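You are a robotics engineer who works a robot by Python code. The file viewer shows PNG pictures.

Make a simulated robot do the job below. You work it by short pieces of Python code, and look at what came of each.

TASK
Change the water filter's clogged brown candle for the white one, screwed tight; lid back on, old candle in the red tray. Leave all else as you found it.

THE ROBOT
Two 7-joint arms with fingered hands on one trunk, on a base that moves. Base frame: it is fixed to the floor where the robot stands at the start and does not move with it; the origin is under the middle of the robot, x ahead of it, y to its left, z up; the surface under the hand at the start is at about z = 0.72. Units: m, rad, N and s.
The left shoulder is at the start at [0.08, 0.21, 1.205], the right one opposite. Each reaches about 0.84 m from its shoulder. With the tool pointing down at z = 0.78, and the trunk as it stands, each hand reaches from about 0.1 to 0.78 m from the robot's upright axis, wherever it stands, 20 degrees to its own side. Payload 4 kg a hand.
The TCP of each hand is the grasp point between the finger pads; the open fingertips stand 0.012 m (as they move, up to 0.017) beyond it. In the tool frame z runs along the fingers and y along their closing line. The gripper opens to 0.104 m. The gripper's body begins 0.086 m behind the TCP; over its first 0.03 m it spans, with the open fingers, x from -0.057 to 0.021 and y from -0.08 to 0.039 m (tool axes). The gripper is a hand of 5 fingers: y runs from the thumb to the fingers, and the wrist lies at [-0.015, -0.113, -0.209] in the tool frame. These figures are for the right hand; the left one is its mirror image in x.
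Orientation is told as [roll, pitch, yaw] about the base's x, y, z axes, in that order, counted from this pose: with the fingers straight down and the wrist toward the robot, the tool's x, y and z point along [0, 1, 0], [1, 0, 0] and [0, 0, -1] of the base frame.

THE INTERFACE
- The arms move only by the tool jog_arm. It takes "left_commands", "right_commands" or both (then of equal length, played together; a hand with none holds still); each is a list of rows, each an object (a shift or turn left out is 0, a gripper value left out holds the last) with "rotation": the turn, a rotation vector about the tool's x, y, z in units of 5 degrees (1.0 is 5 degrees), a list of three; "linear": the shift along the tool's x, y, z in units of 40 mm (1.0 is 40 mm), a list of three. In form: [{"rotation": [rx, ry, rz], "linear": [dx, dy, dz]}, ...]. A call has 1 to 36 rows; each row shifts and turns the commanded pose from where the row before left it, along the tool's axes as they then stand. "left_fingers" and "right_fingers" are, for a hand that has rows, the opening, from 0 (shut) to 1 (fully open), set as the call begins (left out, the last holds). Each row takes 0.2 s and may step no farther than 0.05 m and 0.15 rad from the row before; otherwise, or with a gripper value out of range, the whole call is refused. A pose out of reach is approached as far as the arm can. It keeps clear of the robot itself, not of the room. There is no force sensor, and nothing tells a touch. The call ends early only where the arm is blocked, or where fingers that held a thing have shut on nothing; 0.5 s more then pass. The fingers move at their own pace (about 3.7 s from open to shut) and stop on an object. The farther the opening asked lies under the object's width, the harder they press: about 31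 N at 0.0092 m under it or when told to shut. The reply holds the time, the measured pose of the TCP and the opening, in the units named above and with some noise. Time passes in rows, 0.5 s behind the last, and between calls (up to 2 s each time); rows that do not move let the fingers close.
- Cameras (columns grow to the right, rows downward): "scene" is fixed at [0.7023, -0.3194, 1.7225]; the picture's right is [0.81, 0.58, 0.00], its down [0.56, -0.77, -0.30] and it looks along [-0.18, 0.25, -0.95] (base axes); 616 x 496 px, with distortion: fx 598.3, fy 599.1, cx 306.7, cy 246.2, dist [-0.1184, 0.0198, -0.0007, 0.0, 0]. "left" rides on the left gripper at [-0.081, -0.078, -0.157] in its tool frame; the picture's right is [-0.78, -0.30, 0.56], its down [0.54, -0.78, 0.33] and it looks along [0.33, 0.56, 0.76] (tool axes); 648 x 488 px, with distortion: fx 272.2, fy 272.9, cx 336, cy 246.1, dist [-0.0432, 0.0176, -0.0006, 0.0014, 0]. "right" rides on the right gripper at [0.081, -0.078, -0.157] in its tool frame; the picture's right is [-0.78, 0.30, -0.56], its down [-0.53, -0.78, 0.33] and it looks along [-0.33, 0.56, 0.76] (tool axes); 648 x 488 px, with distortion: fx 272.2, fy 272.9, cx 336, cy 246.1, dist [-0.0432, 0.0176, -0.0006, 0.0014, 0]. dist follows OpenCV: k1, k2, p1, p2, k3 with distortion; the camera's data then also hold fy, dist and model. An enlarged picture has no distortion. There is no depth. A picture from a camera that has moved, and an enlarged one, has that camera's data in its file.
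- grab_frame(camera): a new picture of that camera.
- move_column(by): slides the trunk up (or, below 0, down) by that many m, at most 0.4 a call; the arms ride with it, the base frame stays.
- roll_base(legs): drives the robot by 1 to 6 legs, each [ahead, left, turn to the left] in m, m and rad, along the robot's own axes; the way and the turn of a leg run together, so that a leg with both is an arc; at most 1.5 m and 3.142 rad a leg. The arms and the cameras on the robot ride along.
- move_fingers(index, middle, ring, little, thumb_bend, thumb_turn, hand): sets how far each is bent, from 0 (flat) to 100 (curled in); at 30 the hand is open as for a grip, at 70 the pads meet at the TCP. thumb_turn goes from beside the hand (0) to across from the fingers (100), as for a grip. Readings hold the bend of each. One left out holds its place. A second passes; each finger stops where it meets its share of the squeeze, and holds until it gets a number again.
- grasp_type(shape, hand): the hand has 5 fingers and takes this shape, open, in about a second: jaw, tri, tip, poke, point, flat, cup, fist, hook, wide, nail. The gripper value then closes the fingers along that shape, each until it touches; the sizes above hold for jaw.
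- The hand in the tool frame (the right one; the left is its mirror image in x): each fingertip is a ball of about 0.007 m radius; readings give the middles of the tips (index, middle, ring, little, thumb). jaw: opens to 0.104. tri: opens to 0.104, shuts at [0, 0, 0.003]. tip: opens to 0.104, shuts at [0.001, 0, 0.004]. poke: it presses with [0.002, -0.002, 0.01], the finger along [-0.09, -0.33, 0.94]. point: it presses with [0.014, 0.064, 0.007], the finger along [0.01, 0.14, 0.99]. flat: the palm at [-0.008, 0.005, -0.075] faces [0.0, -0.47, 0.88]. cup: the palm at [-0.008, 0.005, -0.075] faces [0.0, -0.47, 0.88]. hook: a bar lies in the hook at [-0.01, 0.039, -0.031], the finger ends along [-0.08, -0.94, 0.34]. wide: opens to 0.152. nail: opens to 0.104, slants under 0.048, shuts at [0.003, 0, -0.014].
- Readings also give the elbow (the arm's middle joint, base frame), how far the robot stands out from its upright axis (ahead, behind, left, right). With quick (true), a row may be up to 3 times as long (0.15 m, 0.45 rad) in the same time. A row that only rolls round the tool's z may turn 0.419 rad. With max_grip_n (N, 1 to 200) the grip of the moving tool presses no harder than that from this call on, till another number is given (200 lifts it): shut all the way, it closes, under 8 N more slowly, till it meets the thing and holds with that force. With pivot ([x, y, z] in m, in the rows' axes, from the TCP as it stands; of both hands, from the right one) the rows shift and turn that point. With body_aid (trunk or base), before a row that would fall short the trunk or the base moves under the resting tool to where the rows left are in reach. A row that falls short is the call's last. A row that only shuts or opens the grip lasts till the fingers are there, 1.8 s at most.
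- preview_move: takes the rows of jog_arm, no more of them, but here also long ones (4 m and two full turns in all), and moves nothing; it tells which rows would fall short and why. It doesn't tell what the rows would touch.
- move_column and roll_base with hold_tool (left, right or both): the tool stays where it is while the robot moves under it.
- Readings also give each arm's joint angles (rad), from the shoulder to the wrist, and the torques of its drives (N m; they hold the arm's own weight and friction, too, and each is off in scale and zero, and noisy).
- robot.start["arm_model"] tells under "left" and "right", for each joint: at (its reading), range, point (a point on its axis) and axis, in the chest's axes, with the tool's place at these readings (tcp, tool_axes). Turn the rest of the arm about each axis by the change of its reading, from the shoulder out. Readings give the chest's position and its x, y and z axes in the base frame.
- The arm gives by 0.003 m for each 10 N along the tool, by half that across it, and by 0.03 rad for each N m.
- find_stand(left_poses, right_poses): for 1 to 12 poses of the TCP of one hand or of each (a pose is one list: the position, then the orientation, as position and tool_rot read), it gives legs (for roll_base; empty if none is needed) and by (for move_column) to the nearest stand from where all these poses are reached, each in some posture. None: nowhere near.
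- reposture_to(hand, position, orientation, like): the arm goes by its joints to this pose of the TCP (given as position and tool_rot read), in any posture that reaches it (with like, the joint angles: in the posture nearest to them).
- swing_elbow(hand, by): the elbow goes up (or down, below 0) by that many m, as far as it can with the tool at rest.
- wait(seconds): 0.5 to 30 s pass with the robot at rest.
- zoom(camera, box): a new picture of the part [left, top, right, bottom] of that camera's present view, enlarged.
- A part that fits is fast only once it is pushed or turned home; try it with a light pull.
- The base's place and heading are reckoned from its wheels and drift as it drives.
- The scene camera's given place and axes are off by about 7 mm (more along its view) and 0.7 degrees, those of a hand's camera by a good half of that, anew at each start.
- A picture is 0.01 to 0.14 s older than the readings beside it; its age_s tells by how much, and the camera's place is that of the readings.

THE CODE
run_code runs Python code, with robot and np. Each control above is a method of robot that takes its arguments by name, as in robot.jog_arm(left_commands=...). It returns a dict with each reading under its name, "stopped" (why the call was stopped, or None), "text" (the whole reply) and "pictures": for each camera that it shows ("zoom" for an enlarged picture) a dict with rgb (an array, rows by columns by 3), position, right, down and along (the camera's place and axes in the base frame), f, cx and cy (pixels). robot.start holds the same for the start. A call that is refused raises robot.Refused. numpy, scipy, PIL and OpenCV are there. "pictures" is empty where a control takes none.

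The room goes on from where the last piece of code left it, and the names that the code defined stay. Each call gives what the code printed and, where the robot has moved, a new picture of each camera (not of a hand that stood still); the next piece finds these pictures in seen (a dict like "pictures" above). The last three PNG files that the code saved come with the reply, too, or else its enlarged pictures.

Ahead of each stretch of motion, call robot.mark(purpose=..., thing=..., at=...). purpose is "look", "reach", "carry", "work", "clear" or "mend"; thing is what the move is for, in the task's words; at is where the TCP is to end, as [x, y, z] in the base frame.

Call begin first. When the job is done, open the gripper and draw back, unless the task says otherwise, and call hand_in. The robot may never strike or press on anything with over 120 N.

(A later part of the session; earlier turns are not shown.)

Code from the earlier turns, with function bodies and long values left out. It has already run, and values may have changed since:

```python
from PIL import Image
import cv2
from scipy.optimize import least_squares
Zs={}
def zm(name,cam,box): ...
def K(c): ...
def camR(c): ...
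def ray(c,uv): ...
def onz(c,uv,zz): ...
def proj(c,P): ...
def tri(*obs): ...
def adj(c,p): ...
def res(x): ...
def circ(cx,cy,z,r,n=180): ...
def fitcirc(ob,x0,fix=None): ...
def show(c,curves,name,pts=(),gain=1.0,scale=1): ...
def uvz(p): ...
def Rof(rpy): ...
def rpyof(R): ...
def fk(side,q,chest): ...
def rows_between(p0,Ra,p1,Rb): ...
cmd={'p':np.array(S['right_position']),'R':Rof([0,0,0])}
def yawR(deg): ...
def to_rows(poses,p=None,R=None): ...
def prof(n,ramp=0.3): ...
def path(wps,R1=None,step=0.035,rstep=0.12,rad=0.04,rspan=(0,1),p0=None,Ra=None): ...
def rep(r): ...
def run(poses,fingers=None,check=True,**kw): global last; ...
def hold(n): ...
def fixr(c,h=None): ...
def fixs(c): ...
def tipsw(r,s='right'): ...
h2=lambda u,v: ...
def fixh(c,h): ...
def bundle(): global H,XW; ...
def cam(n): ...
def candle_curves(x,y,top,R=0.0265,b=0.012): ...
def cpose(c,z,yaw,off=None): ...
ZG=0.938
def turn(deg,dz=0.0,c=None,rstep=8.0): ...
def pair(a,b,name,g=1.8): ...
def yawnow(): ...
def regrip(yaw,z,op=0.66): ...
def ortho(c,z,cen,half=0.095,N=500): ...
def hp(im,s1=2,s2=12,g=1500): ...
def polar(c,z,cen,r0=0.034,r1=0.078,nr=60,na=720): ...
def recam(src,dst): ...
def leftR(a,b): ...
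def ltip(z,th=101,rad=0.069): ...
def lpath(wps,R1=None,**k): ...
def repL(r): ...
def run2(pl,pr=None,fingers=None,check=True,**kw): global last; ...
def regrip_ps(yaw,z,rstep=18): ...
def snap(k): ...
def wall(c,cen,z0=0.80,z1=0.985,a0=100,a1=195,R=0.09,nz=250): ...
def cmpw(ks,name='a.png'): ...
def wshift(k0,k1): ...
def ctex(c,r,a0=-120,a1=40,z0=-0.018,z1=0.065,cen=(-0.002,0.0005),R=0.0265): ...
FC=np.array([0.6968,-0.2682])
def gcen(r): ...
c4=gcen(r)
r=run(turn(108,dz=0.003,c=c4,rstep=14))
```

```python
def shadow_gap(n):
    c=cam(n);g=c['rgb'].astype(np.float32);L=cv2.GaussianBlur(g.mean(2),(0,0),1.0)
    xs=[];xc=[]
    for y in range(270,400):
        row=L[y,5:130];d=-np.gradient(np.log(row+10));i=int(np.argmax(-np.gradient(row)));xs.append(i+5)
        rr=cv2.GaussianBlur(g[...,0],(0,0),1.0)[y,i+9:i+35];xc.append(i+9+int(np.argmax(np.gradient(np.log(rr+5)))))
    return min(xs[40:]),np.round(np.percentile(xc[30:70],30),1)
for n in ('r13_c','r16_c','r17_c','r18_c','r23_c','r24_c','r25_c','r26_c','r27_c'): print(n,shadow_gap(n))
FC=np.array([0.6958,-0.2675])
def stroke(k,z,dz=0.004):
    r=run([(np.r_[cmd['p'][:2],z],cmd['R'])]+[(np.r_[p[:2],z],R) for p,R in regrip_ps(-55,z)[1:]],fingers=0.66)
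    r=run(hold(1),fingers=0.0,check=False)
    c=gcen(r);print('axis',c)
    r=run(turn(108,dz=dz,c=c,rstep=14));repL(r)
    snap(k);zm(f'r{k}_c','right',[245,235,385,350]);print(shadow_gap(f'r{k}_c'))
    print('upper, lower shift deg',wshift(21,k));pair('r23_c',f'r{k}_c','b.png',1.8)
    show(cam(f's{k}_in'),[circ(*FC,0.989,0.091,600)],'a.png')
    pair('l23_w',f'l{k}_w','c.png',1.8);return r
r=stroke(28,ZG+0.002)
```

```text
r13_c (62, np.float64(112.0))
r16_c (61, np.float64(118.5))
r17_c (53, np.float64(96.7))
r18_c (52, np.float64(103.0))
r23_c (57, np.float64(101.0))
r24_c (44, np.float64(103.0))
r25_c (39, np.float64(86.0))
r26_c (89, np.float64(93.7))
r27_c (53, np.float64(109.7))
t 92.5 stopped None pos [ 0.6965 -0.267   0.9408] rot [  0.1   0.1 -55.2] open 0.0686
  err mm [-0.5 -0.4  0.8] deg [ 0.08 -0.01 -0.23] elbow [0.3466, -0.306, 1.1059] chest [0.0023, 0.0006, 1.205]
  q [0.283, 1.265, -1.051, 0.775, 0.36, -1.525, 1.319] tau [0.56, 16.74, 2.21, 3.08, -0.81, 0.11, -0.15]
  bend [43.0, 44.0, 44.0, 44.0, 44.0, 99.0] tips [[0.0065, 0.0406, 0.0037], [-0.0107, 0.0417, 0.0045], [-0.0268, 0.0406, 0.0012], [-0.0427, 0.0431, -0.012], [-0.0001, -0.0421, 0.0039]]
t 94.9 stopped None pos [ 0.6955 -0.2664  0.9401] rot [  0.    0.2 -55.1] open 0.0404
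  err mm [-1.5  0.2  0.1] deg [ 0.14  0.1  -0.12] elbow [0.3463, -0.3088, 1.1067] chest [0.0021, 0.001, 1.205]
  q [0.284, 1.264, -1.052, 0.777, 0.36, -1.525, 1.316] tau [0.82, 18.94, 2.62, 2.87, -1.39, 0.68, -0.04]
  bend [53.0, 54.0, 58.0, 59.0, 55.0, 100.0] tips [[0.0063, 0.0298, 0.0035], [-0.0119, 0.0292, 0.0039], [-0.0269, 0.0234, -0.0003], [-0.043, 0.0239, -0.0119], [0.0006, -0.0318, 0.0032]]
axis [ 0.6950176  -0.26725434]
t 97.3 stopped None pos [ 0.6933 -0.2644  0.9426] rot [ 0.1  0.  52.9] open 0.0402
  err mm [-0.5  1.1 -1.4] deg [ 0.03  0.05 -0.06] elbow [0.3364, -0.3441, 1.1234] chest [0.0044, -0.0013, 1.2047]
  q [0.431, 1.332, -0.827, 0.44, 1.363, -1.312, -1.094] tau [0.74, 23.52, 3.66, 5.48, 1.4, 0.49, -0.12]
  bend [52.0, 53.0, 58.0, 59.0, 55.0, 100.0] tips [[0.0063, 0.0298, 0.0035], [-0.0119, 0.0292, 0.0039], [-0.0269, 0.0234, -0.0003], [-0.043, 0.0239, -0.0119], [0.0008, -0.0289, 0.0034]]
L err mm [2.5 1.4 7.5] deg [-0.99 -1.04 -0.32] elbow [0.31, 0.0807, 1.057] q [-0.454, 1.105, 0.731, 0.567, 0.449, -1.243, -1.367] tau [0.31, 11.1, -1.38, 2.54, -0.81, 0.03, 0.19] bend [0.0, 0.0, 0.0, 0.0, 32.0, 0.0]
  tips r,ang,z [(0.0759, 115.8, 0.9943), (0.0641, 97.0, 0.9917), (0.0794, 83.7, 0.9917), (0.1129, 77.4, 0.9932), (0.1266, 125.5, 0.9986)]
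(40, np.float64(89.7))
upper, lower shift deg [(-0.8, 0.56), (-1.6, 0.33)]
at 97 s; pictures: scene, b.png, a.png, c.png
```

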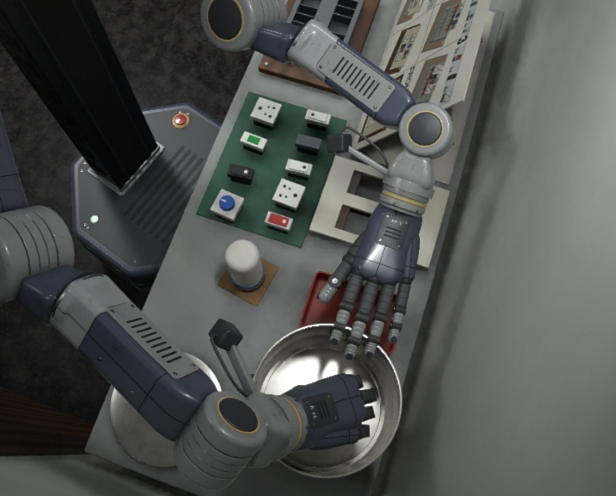

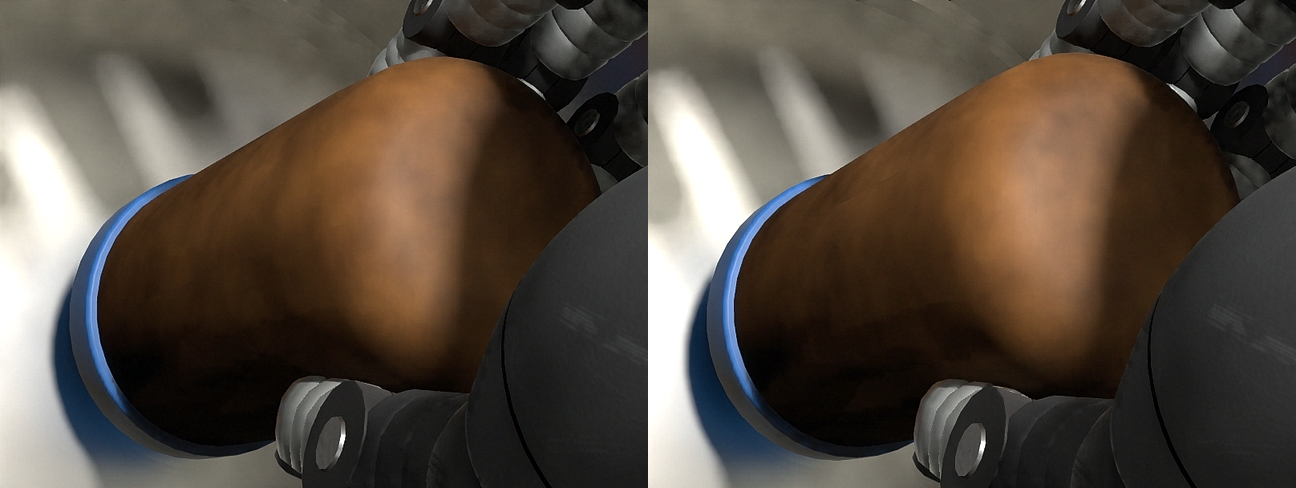

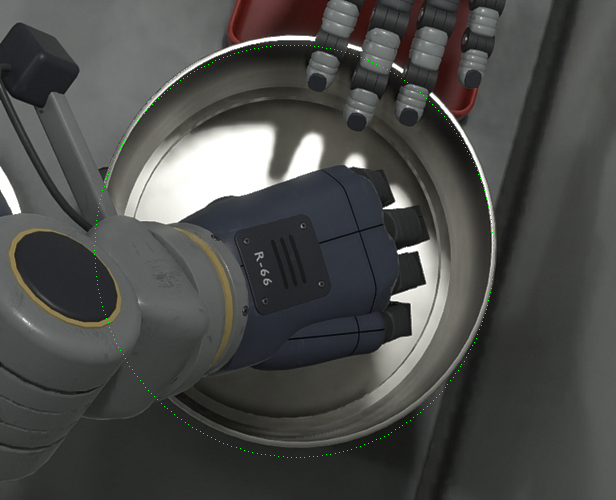

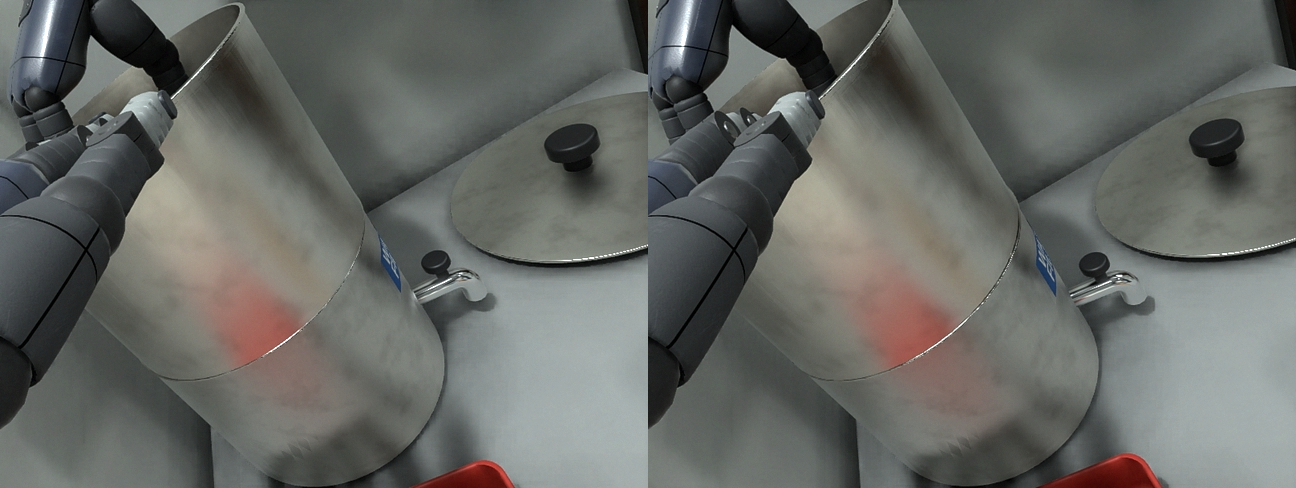

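```python
zm('r28_col','right',[240,270,320,350])
A=[cv2.resize(np.clip(255*(Zs[n]['rgb'][30:470,110:330]/255.)**0.6,0,255).astype(np.uint8),None,fx=2.2,fy=2.2,interpolation=cv2.INTER_CUBIC) for n in ('r18_col','r28_col')]
Image.fromarray(np.hstack(A)).save('a.png')
def edgefit(c,x0,arcs,sign,chan=None,w=0.003,free=(0,1)):
    # radial edge search about a circle x0=(cx,cy,z,r)
    g=c['rgb'].astype(np.float32);g=np.log((g.mean(2) if chan is None else g[...,chan])+8);x=np.array(x0,float)
    for it in range(3):
        an=np.radians(np.concatenate([np.arange(a,b,1.5) for a,b in arcs]));rr=x[3]+np.linspace(-w,w,61)
        P=np.c_[(x[0]+np.outer(np.cos(an),rr)).ravel(),(x[1]+np.outer(np.sin(an),rr)).ravel(),np.full(len(an)*61,x[2])]
        uv=proj(c,P).astype(np.float32).reshape(len(an),61,2);v=cv2.remap(g,uv[...,0],uv[...,1],cv2.INTER_LINEAR)
        d=np.gradient(cv2.GaussianBlur(v,(0,0),1.5),axis=1)*sign;re=rr[np.argmax(d,1)]
        Q=np.c_[x[0]+re*np.cos(an),x[1]+re*np.sin(an)]
        def f(p):
            y=x.copy();y[list(free)]=p;return np.hypot(*(Q-y[:2]).T)-y[3]
        s=least_squares(f,x[list(free)],loss='soft_l1',f_scale=0.0002,x_scale=0.001);x[list(free)]=s.x;w=max(w*0.6,0.0012)
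    return x,np.median(np.abs(s.fun))
B=[]
for n,c0 in (('r18_in',(0.698,-0.270)),('r28_in',(0.694,-0.264))):
    zc=Zs[n]['position'][2]-0.157-0.087
    im=ortho(cam(n),zc,c0,half=0.095,N=760);B.append(np.clip(255*(im/255.)**0.6,0,255).astype(np.uint8))
Image.fromarray(np.hstack(B)).save('b.png')
```

```text
at 97 s; pictures: a.png, b.png
```

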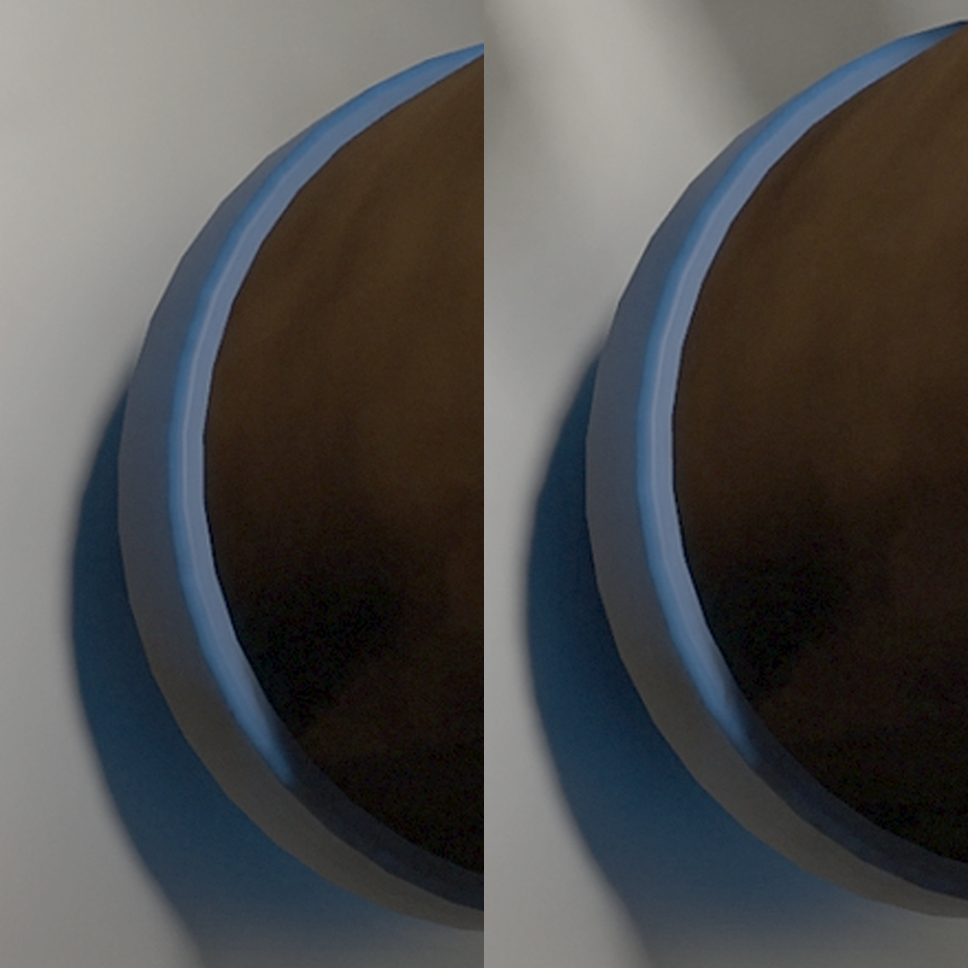

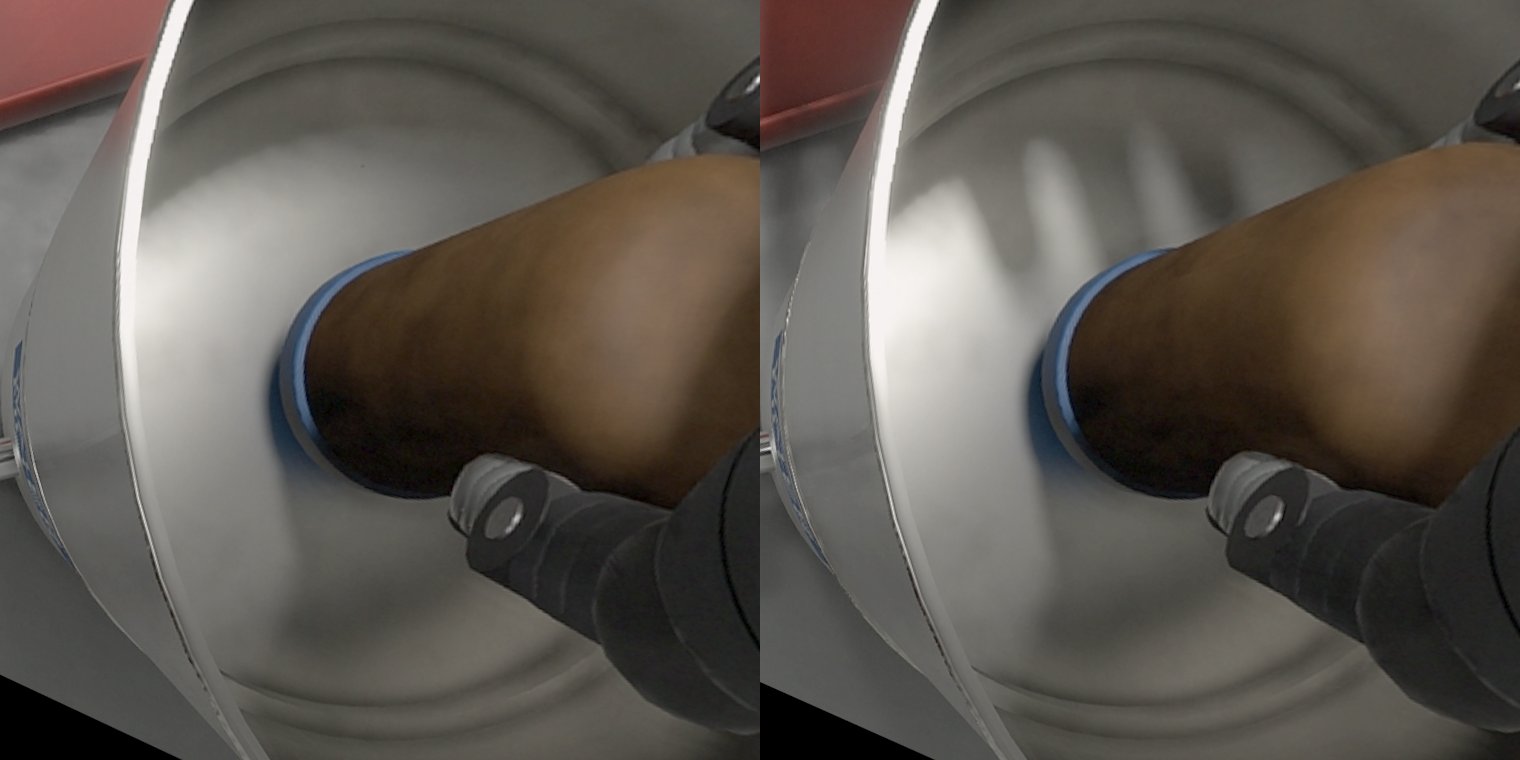

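```python
def rimc(n,c0=None,arcs=((-100,75),(125,160))):
    c0=FC if c0 is None else c0
    x,e=edgefit(cam(n),(c0[0],c0[1],0.989,0.0911),arcs,-1,w=0.005);return x[:2],round(e,5)
for n in ('s6_in','s23_in'): print(n,rimc(n,(0.6985,-0.27)))
print(rimc('s27_in'),rimc('s28_in',(0.694,-0.264)))
FC=np.array([0.6940,-0.2648]);cmd['p']=cmd['p']+[-0.0003,0.0005,0]
def stroke(k,z,dz=0.003):
    r=run([(np.r_[cmd['p'][:2],z],cmd['R'])]+[(np.r_[p[:2],z],R) for p,R in regrip_ps(-55,z)[1:]],fingers=0.66)
    r=run(hold(1),fingers=0.0,check=False)
    c=gcen(r);print('axis',c)
    ps=turn(108,dz=dz,c=c,rstep=14);ps=[(p+np.array([0.0007,-0.0015,0])*(i+1)/len(ps),R) for i,(p,R) in enumerate(ps)]
    r=run(ps);repL(r)
    snap(k);zm(f'r{k}_c','right',[245,235,385,350]);zm(f'r{k}_col','right',[240,270,320,350])
    print('upper, lower shift deg',wshift(21,k),rimc(f's{k}_in'));pair('r28_col',f'r{k}_col','b.png',1.8)
    show(cam(f's{k}_in'),[circ(*FC,0.989,0.091,600)],'a.png')
    pair('l23_w',f'l{k}_w','c.png',1.8);return r
r=stroke(29,ZG+0.002)
```

```text
s6_in (array([ 0.69861269, -0.26993742]), np.float64(0.00013))
s23_in (array([ 0.69911001, -0.26926467]), np.float64(0.00011))
(array([ 0.69588139, -0.26664059]), np.float64(0.00017)) (array([ 0.69433488, -0.2636111 ]), np.float64(0.00017))
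t 99.7 stopped None pos [ 0.6943 -0.2656  0.9435] rot [ -0.1   0.1 -55.4] open 0.0698
  err mm [-0.9 -1.7  3.5] deg [ 0.03  0.16 -0.4 ] elbow [0.35, -0.3065, 1.1031] chest [0.0032, -0.0001, 1.2043]
  q [0.286, 1.271, -1.063, 0.789, 0.37, -1.539, 1.326] tau [0.07, 17.84, 2.31, 3.03, -0.74, 0.3, -0.18]
  bend [43.0, 43.0, 44.0, 44.0, 44.0, 99.0] tips [[0.0058, 0.0421, 0.0039], [-0.0109, 0.0426, 0.0037], [-0.0267, 0.0422, -0.0001], [-0.0432, 0.0449, -0.0133], [0.0002, -0.0418, 0.0033]]
t 101.4 stopped None pos [ 0.6954 -0.2633  0.9419] rot [ -0.1   0.1 -55.2] open 0.0416
  err mm [0.2 0.6 1.9] deg [ 0.03  0.16 -0.23] elbow [0.3486, -0.3062, 1.1052] chest [0.0028, 0.0003, 1.2043]
  q [0.283, 1.269, -1.065, 0.787, 0.37, -1.538, 1.326] tau [0.79, 18.26, 2.32, 1.97, -1.21, 0.41, -0.12]
  bend [52.0, 53.0, 57.0, 57.0, 55.0, 100.0] tips [[0.0073, 0.0305, 0.0032], [-0.0101, 0.0299, 0.0046], [-0.0266, 0.0232, 0.0007], [-0.0426, 0.026, -0.0129], [-0.0003, -0.0293, 0.0031]]
axis [ 0.69413532 -0.26586498]
t 103.8 stopped None pos [ 0.6931 -0.2667  0.943 ] rot [ 0.3 -0.2 53.2] open 0.0398
  err mm [0.4 0.2 0. ] deg [0.34 0.17 0.17] elbow [0.333, -0.3443, 1.1232] chest [0.0044, -0.0014, 1.2057]
  q [0.435, 1.333, -0.834, 0.433, 1.379, -1.312, -1.101] tau [1.76, 20.76, 2.76, 3.45, 0.49, 0.1, -0.18]
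  bend [51.0, 52.0, 58.0, 58.0, 55.0, 100.0] tips [[0.0057, 0.0312, 0.0033], [-0.0101, 0.0299, 0.0046], [-0.027, 0.0227, 0.0002], [-0.0427, 0.025, -0.0131], [0.0025, -0.0289, 0.0038]]
L err mm [1.1 0.6 6.6] deg [-0.79 -0.92 -0.35] elbow [0.3085, 0.086, 1.0581] q [-0.452, 1.107, 0.73, 0.559, 0.447, -1.239, -1.368] tau [1.13, 11.43, -1.45, 3.01, -0.75, 0.01, 0.19] bend [0.0, 0.0, 0.0, 0.0, 32.0, 0.0]
  tips r,ang,z [(0.0723, 116.7, 0.9931), (0.0603, 97.0, 0.9904), (0.0761, 82.0, 0.9898), (0.1093, 76.7, 0.9921), (0.1232, 126.3, 0.9976)]
upper, lower shift deg [(0.2, 0.45), (-1.0, 0.27)] (array([ 0.69429176, -0.26412013]), np.float64(0.00017))
at 104 s; pictures: scene, b.png, a.png, c.png
```

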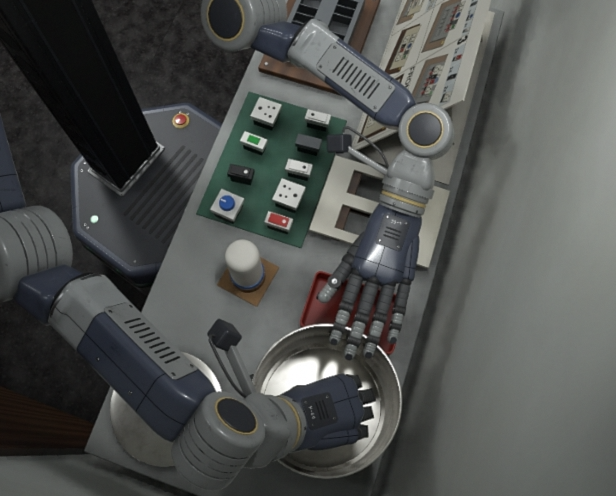

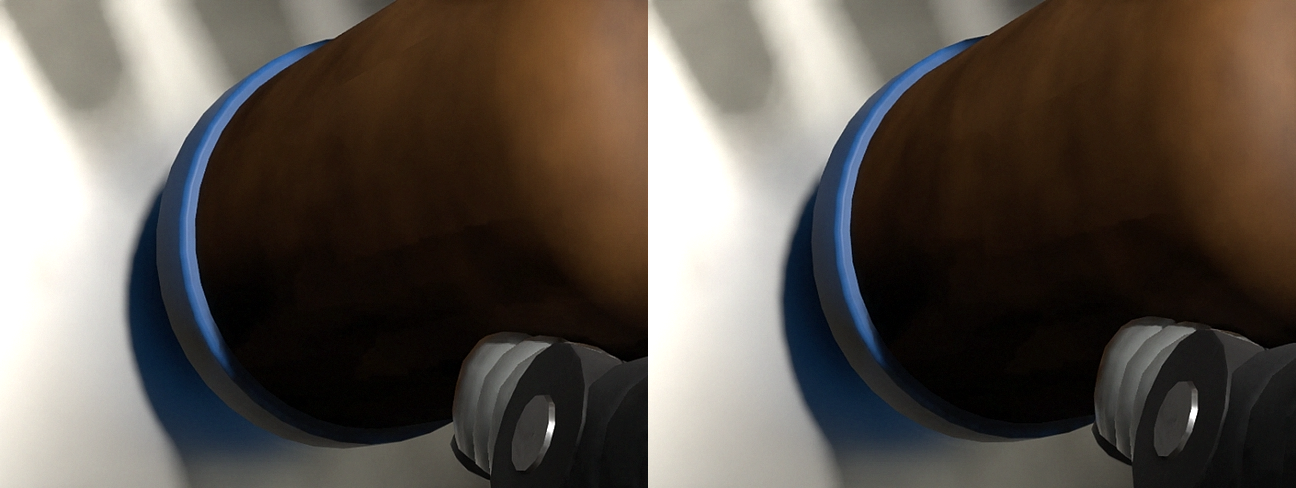

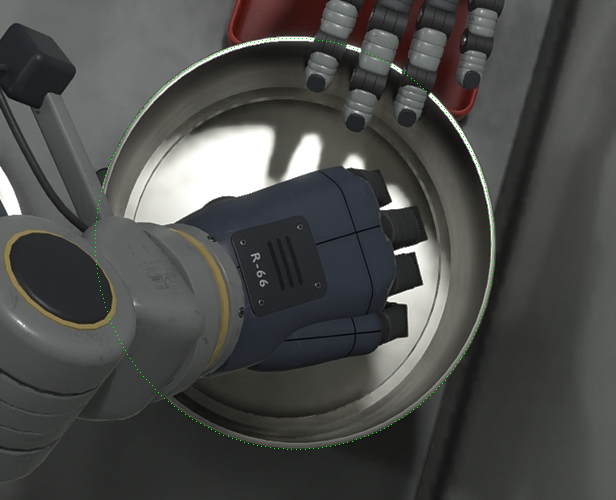

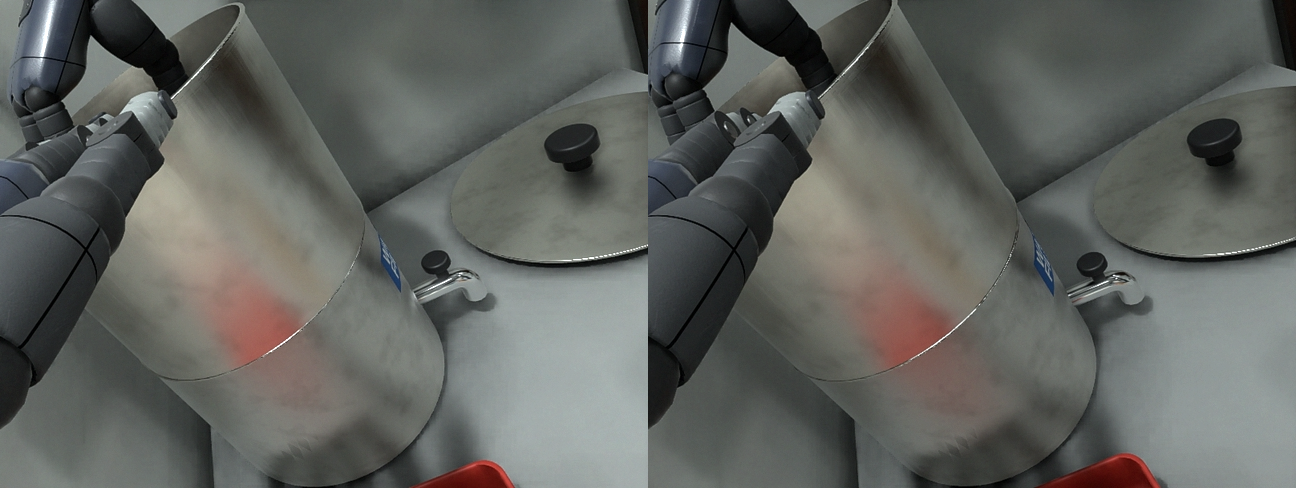

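```python
r=run(path([cmd['p']+[0,0.001,0.005]],step=0.004),check=False);repL(r)
snap(30);zm('r30_col','right',[240,270,320,350])
A=[cv2.resize(np.clip(255*(Zs[n]['rgb'][130:400,105:225]/255.)**0.6,0,255).astype(np.uint8),None,fx=3,fy=3,interpolation=cv2.INTER_CUBIC) for n in ('r18_col','r28_col','r29_col','r30_col')]
Image.fromarray(np.hstack(A)).save('a.png')
pair('l29_w','l30_w','c.png',1.8);print(rimc('s30_in'))
```

```text
t 104.4 stopped None pos [ 0.6938 -0.2644  0.9444] rot [ 0.5  0.2 53.1] open 0.0397
  err mm [ 1.1  1.5 -3.6] deg [0.14 0.47 0.11] elbow [0.3332, -0.3445, 1.1242] chest [0.0049, -0.0017, 1.2056]
  q [0.433, 1.337, -0.834, 0.435, 1.375, -1.318, -1.096] tau [2.57, 23.95, 3.49, 5.3, 0.89, 0.52, -0.09]
  bend [51.0, 52.0, 58.0, 58.0, 55.0, 100.0] tips [[0.0062, 0.0322, 0.0033], [-0.0101, 0.0299, 0.0046], [-0.027, 0.0227, 0.0002], [-0.0427, 0.025, -0.0131], [0.0012, -0.0294, 0.0025]]
L err mm [1.5 0.8 6.5] deg [-0.89 -0.96 -0.23] elbow [0.3124, 0.0815, 1.0616] q [-0.454, 1.107, 0.731, 0.562, 0.447, -1.241, -1.368] tau [0.7, 11.4, -1.45, 2.77, -0.67, -0.03, 0.21] bend [0.0, 0.0, 0.0, 0.0, 32.0, 0.0]
  tips r,ang,z [(0.0724, 116.2, 0.9931), (0.0606, 96.5, 0.9905), (0.0766, 81.7, 0.9898), (0.1099, 76.5, 0.9921), (0.1232, 126.1, 0.9975)]
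(array([ 0.69438976, -0.26372822]), np.float64(0.00016))
at 104 s; pictures: scene, a.png, c.png
```

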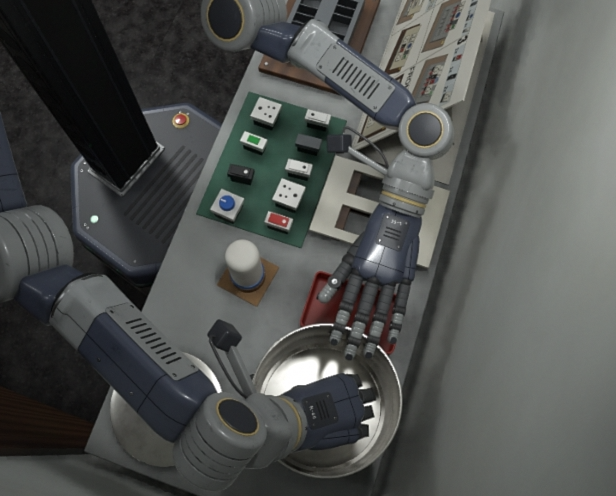

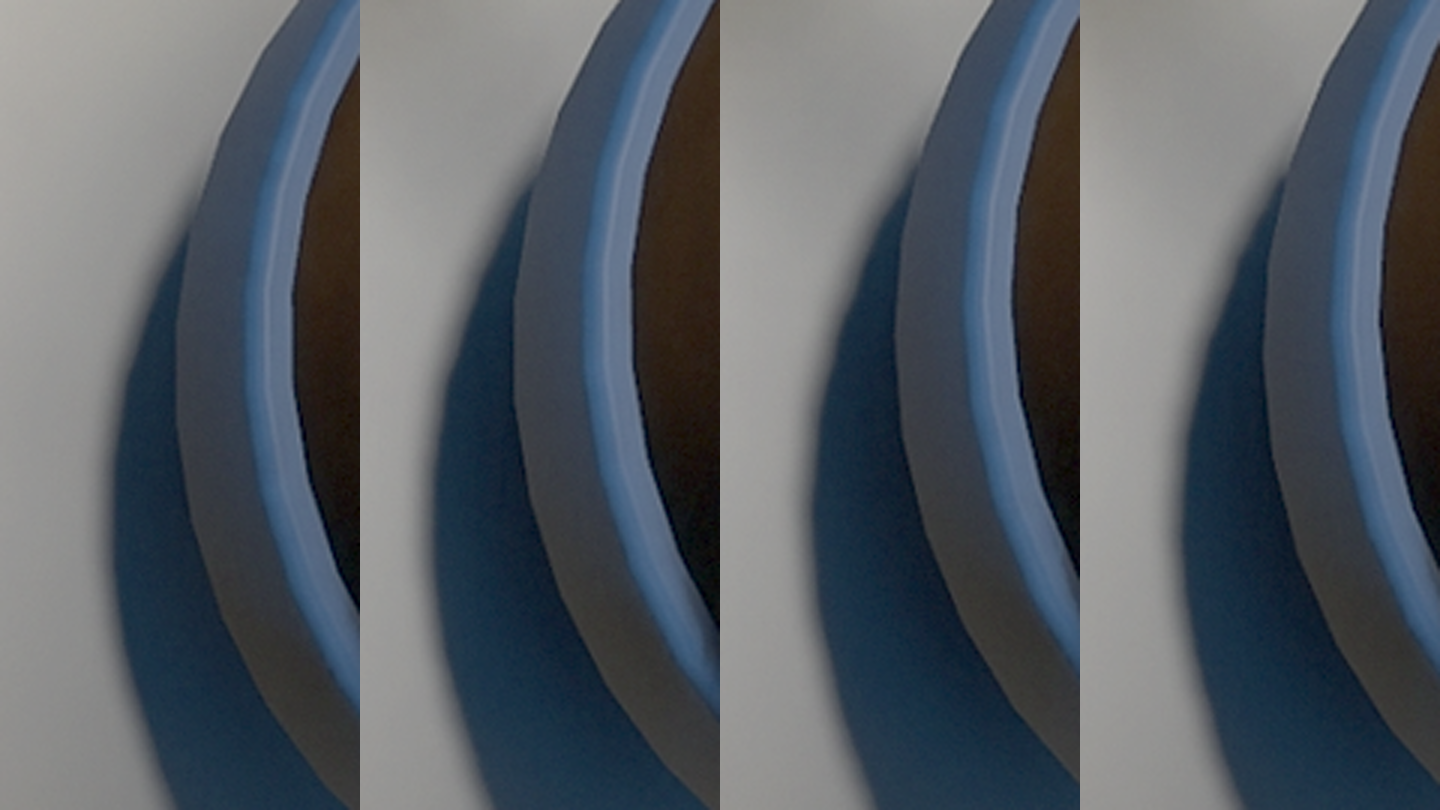

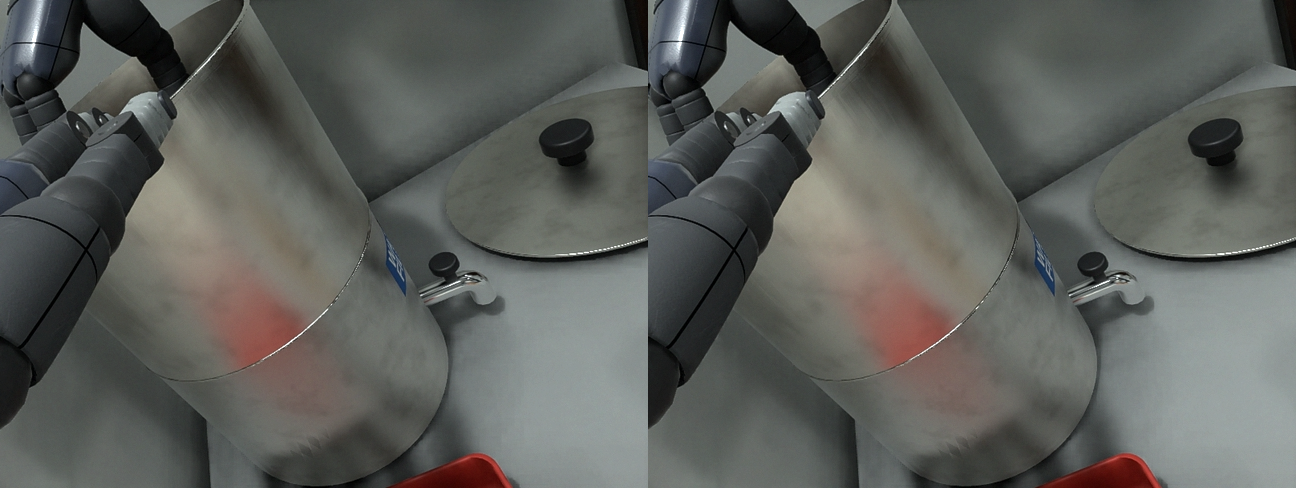

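```python
def stroke(k,z,dz=0.006):
    r=run([(np.r_[cmd['p'][:2],z],cmd['R'])]+[(np.r_[p[:2],z],R) for p,R in regrip_ps(-55,z)[1:]],fingers=0.66)
    r=run(hold(1),fingers=0.0,check=False)
    c=gcen(r);print('axis',c)
    ps=turn(108,dz=0.001,c=c,rstep=14);n=len(ps)
    ps=[(p+np.array([0.0003,-0.0005,0])*(i+1)/n+[0,0,dz*max(0,(i+1-(n-3))/3)],R) for i,(p,R) in enumerate(ps)]
    r=run(ps);repL(r)
    snap(k);zm(f'r{k}_c','right',[245,235,385,350]);zm(f'r{k}_col','right',[240,270,320,350])
    print('upper, lower shift deg',wshift(29,k),rimc(f's{k}_in'))
    A=[cv2.resize(np.clip(255*(Zs[n]['rgb'][130:400,95:225]/255.)**0.6,0,255).astype(np.uint8),None,fx=3,fy=3,interpolation=cv2.INTER_CUBIC) for n in ('r18_col',f'r{k-1}_col',f'r{k}_col')]
    Image.fromarray(np.hstack(A)).save('a.png');return r
r=stroke(31,ZG+0.002)
```

```text
t 106.6 stopped None pos [ 0.6946 -0.2641  0.9408] rot [  0.    0.1 -55.1] open 0.0701
  err mm [-0.6 -0.2  0.8] deg [ 0.05  0.03 -0.12] elbow [0.3475, -0.3092, 1.1106] chest [0.0038, -0.0004, 1.2052]
  q [0.293, 1.278, -1.094, 0.787, 0.396, -1.525, 1.335] tau [-0.03, 17.63, 2.4, 2.9, -0.79, 0.28, -0.15]
  bend [43.0, 44.0, 44.0, 44.0, 43.0, 99.0] tips [[0.0054, 0.042, 0.0047], [-0.0109, 0.0411, 0.0041], [-0.0269, 0.0422, 0.0003], [-0.042, 0.0418, -0.0124], [0.0, -0.042, 0.0039]]
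t 108.5 stopped None pos [ 0.6961 -0.2637  0.9425] rot [  0.    0.  -54.9] open 0.0409
  err mm [0.9 0.2 2.5] deg [0.   0.   0.11] elbow [0.3475, -0.3092, 1.1106] chest [0.0037, -0.0003, 1.2052]
  q [0.291, 1.278, -1.094, 0.789, 0.398, -1.525, 1.332] tau [1.41, 18.47, 2.42, 2.06, -1.34, 0.4, -0.11]
  bend [53.0, 54.0, 58.0, 46.0, 55.0, 100.0] tips [[0.0058, 0.0295, 0.0039], [-0.0118, 0.0284, 0.004], [-0.0281, 0.023, 0.0], [-0.0424, 0.0393, -0.0112], [-0.0003, -0.0308, 0.003]]
axis [ 0.69334665 -0.26473865]
Traceback (most recent call last):
  File "code48", line 13, in <module>
    r=stroke(31,ZG+0.002)
  File "code48", line 8, in stroke
    r=run(ps);repL(r)
  File "code9", line 42, in run
    r=robot.jog_arm(right_commands=rows,**kw)
Refused: row 8 steps farther than a row can; nothing moved
at 108 s; pictures: scene, right
```

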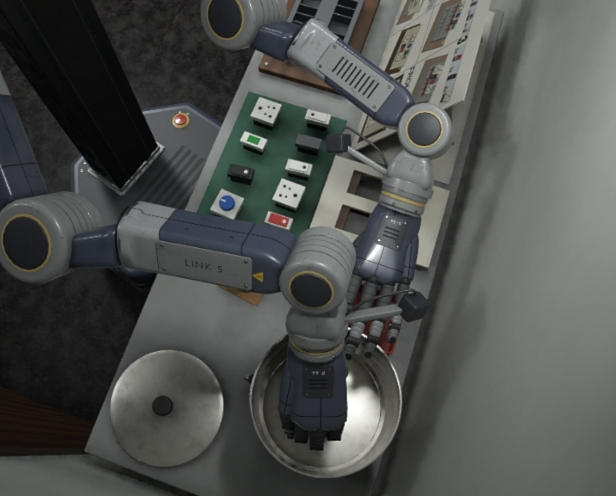

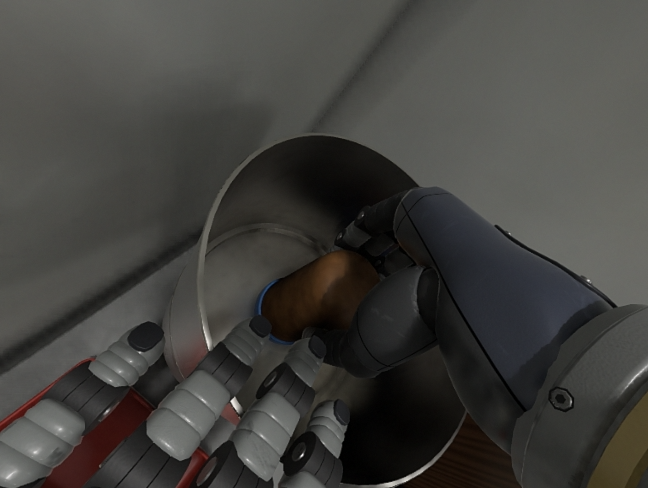

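```python
def out_turn(k,r,dz=0.005):
    c=gcen(r)+[0.0004,0];print('axis',c)
    ps=turn(108,dz=0.002,c=c,rstep=14);ps[-1]=(ps[-1][0]+[0,0,dz],ps[-1][1])
    r=run(ps);repL(r)
    snap(k);zm(f'r{k}_c','right',[245,235,385,350]);zm(f'r{k}_col','right',[240,270,320,350])
    print('upper, lower shift deg',wshift(29,k),rimc(f's{k}_in'))
    A=[cv2.resize(np.clip(255*(Zs[n]['rgb'][130:400,95:225]/255.)**0.6,0,255).astype(np.uint8),None,fx=3,fy=3,interpolation=cv2.INTER_CUBIC) for n in ('r18_col',f'r{k-1}_col',f'r{k}_col')]
    Image.fromarray(np.hstack(A)).save('a.png');return r
def stroke(k,z):
    r=run([(np.r_[cmd['p'][:2],z],cmd['R'])]+[(np.r_[p[:2],z],R) for p,R in regrip_ps(-55,z)[1:]],fingers=0.66)
    r=run(hold(1),fingers=0.0,check=False)
    return out_turn(k,r)
r=out_turn(31,last)
```

```text
axis [ 0.69374665 -0.26473865]
t 110.9 stopped None pos [ 0.6936 -0.2642  0.9417] rot [ 0.3  0.  53. ] open 0.0399
  err mm [ 1.1 -0.6 -5.3] deg [ 0.17  0.23 -0.  ] elbow [0.3352, -0.3468, 1.1232] chest [0.0057, -0.0002, 1.2055]
  q [0.44, 1.333, -0.862, 0.447, 1.398, -1.307, -1.089] tau [2.02, 23.46, 3.66, 4.55, 0.9, 0.5, -0.2]
  bend [52.0, 53.0, 59.0, 46.0, 55.0, 100.0] tips [[0.0059, 0.0303, 0.0042], [-0.0116, 0.0292, 0.0039], [-0.0284, 0.0216, -0.0002], [-0.043, 0.0397, -0.012], [-0.0004, -0.0299, 0.0029]]
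L err mm [1.4 1.3 4.4] deg [-0.86 -0.89 -0.31] elbow [0.3116, 0.0795, 1.0568] q [-0.452, 1.107, 0.73, 0.559, 0.447, -1.241, -1.368] tau [1.11, 11.63, -1.39, 3.08, -0.71, 0.08, 0.21] bend [0.0, 0.0, 0.0, 0.0, 32.0, 0.0]
  tips r,ang,z [(0.0728, 116.1, 0.991), (0.0611, 96.6, 0.9883), (0.0772, 82.2, 0.9881), (0.1102, 76.6, 0.9899), (0.1236, 126.0, 0.9954)]
upper, lower shift deg [(-1.0, 0.91), (-1.2, 0.78)] (array([ 0.69467725, -0.26364704]), np.float64(0.00016))
at 111 s; pictures: scene, right, a.png
```

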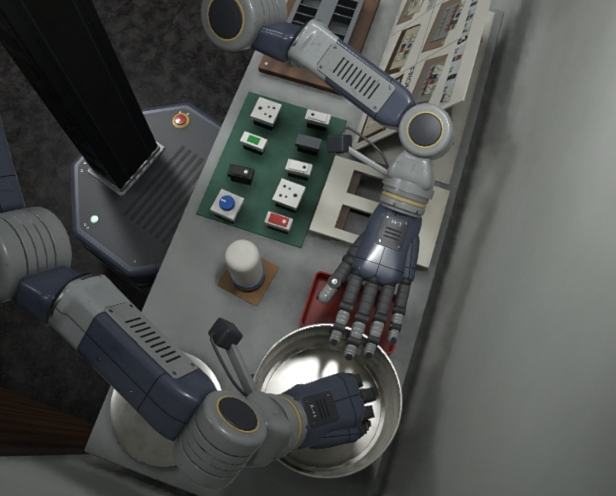

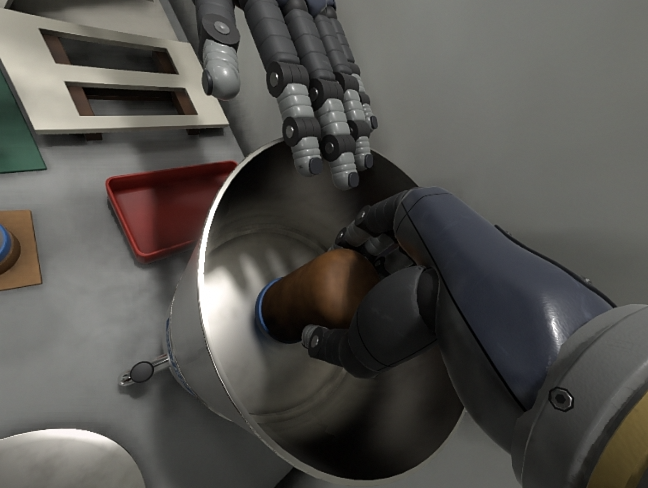

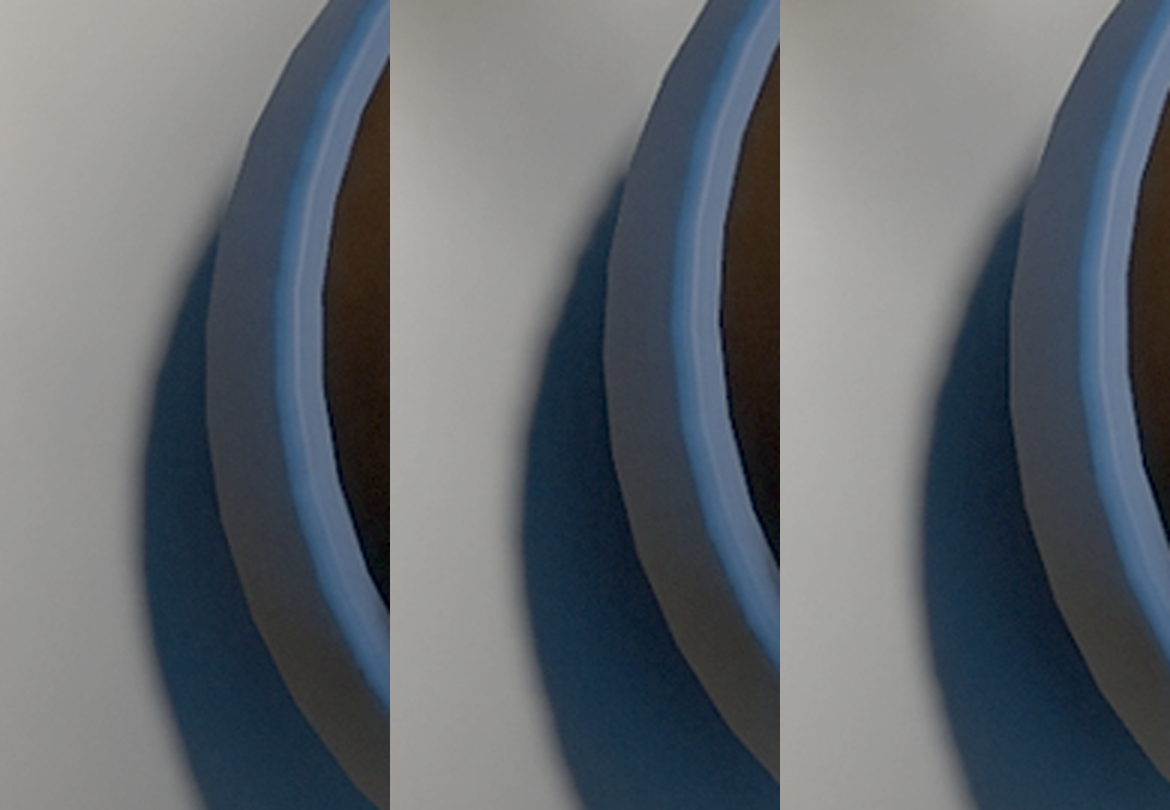

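```python
r=stroke(32,ZG+0.003)
```

```text
t 114.0 stopped None pos [ 0.6935 -0.2647  0.9409] rot [ -0.2   0.1 -55.1] open 0.0698
  err mm [-1.7 -0.8 -0.1] deg [-0.    0.21 -0.12] elbow [0.3501, -0.3086, 1.1119] chest [0.0028, -0.0014, 1.2049]
  q [0.293, 1.283, -1.105, 0.791, 0.408, -1.532, 1.339] tau [-0.18, 17.36, 2.69, 2.89, -0.8, 0.2, -0.1]
  bend [44.0, 43.0, 44.0, 44.0, 43.0, 99.0] tips [[0.0054, 0.0409, 0.0041], [-0.0106, 0.0424, 0.0038], [-0.0277, 0.0414, 0.0], [-0.0433, 0.0435, -0.0129], [0.0001, -0.0419, 0.0029]]
t 116.5 stopped None pos [ 0.6942 -0.2631  0.9418] rot [ -0.3   0.3 -55.1] open 0.0408
  err mm [-1.   0.8  0.8] deg [ 0.07  0.4  -0.06] elbow [0.3501, -0.3086, 1.1119] chest [0.0026, -0.0011, 1.2049]
  q [0.291, 1.283, -1.103, 0.787, 0.41, -1.531, 1.337] tau [1.06, 18.84, 2.67, 2.19, -1.4, 0.47, -0.03]
  bend [52.0, 53.0, 59.0, 45.0, 55.0, 100.0] tips [[0.0061, 0.0298, 0.0041], [-0.011, 0.0291, 0.0043], [-0.027, 0.0219, -0.0004], [-0.0416, 0.041, -0.0116], [0.0006, -0.0308, 0.0025]]
axis [ 0.69389005 -0.26494344]
t 119.0 stopped None pos [ 0.6921 -0.2649  0.9435] rot [ 0.1  0.1 52.7] open 0.0403
  err mm [-0.4 -0.9 -4.5] deg [-0.02  0.16 -0.29] elbow [0.3348, -0.3503, 1.1234] chest [0.0051, -0.0011, 1.2055]
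  q [0.456, 1.339, -0.906, 0.469, 1.429, -1.302, -1.068] tau [0.91, 23.53, 4.15, 5.72, 1.52, 0.27, 0.02]
  bend [51.0, 52.0, 59.0, 45.0, 55.0, 100.0] tips [[0.0054, 0.0304, 0.0041], [-0.0108, 0.03, 0.0047], [-0.027, 0.0219, -0.0004], [-0.0427, 0.04, -0.0126], [-0.0007, -0.0282, 0.0037]]
L err mm [1.6 0.2 6.3] deg [-0.77 -0.97 -0.21] elbow [0.3111, 0.082, 1.0563] q [-0.454, 1.105, 0.731, 0.567, 0.447, -1.243, -1.365] tau [0.14, 12.37, -1.43, 2.94, -0.45, 0.09, 0.22] bend [0.0, 0.0, 0.0, 0.0, 32.0, 0.0]
  tips r,ang,z [(0.0717, 116.4, 0.9928), (0.0599, 96.4, 0.9901), (0.0765, 80.9, 0.9932), (0.1092, 76.4, 0.9918), (0.1225, 126.3, 0.9972)]
upper, lower shift deg [(-0.6, 0.94), (-1.4, 0.83)] (array([ 0.69308063, -0.26218895]), np.float64(0.00016))
at 119 s; pictures: scene, a.png
```

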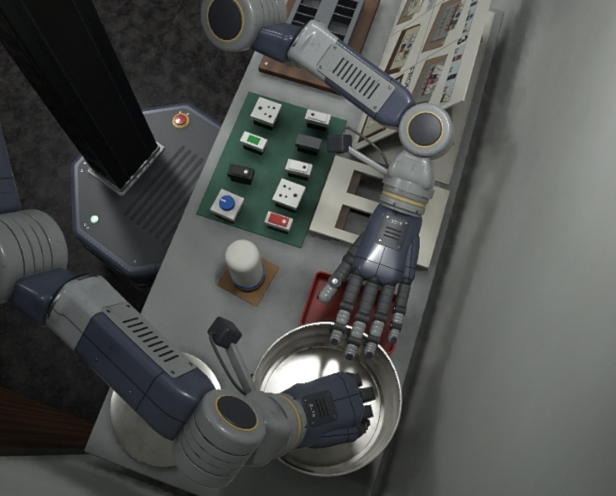

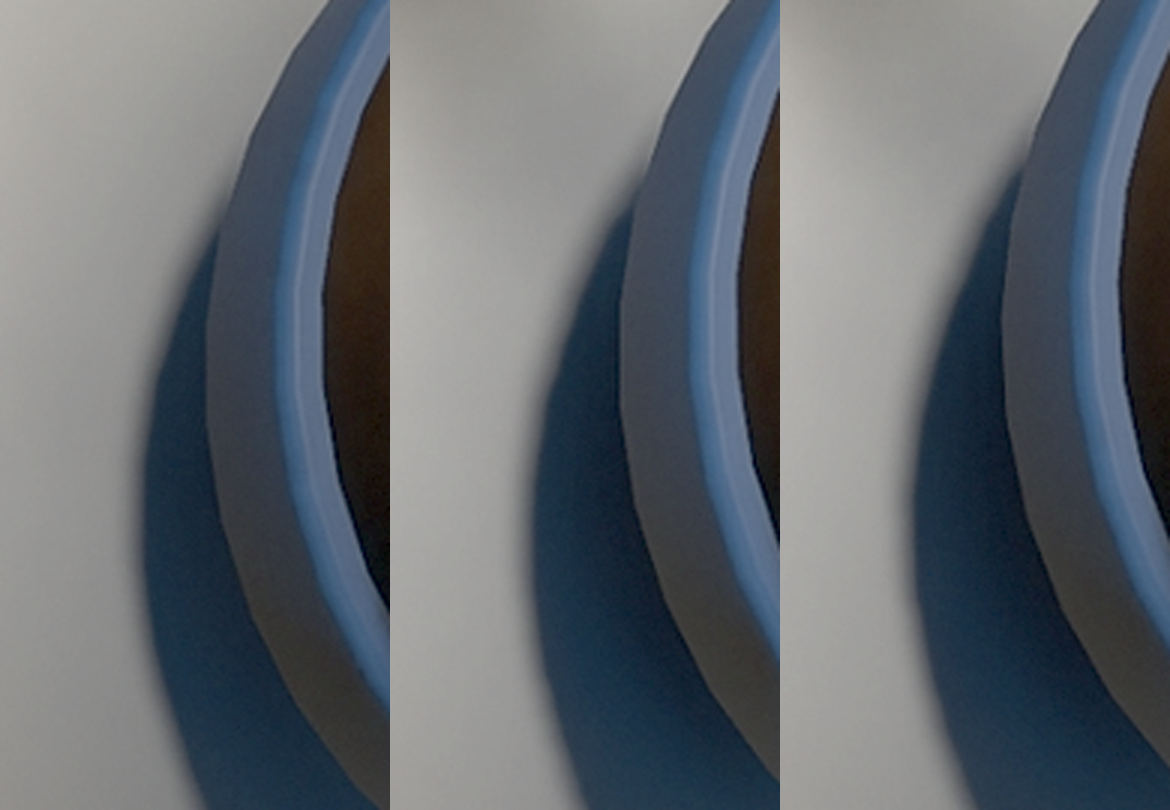

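```python
def gap(n):
    g=Zs[n]['rgb'].astype(np.float32);L=cv2.GaussianBlur(g.mean(2),(0,0),1.2);Bl=cv2.GaussianBlur(g[...,2],(0,0),1.0)
    def sub(d):
        i=int(np.argmax(d[1:-1]))+1;return i+0.5*(d[i-1]-d[i+1])/(d[i-1]-2*d[i]+d[i+1])
    ys=np.arange(235,365);xs=np.array([100+sub(-np.gradient(L[y,100:160])) for y in ys])
    yc=np.arange(140,330);xc=np.array([185+sub(-np.gradient(Bl[y,185:260])) for y in yc])
    def apex(x,y):
        p=np.polyfit(y,x,2);y0=-p[1]/2/p[0];return np.polyval(p,y0),y0
    a,b=apex(xs,ys),apex(xc,yc);return np.round([b[0]-a[0],a[1]-b[1],b[0],b[1]],2)
for k in (18,28,29,30,31,32): print(k,gap(f'r{k}_col'))
pair('r31_c','r32_c','a.png',1.8);pair('l31_w','l32_w','b.png',1.8)
```

```text
18 [ 61.11  62.66 201.6  241.34]
28 [ 67.37  72.58 194.63 233.26]
29 [ 68.    73.23 202.   229.23]
30 [ 67.18  73.37 204.38 232.08]
31 [ 69.45  75.67 209.79 235.91]
32 [ 69.71  77.39 207.43 228.63]
at 119 s; pictures: a.png, b.png
```

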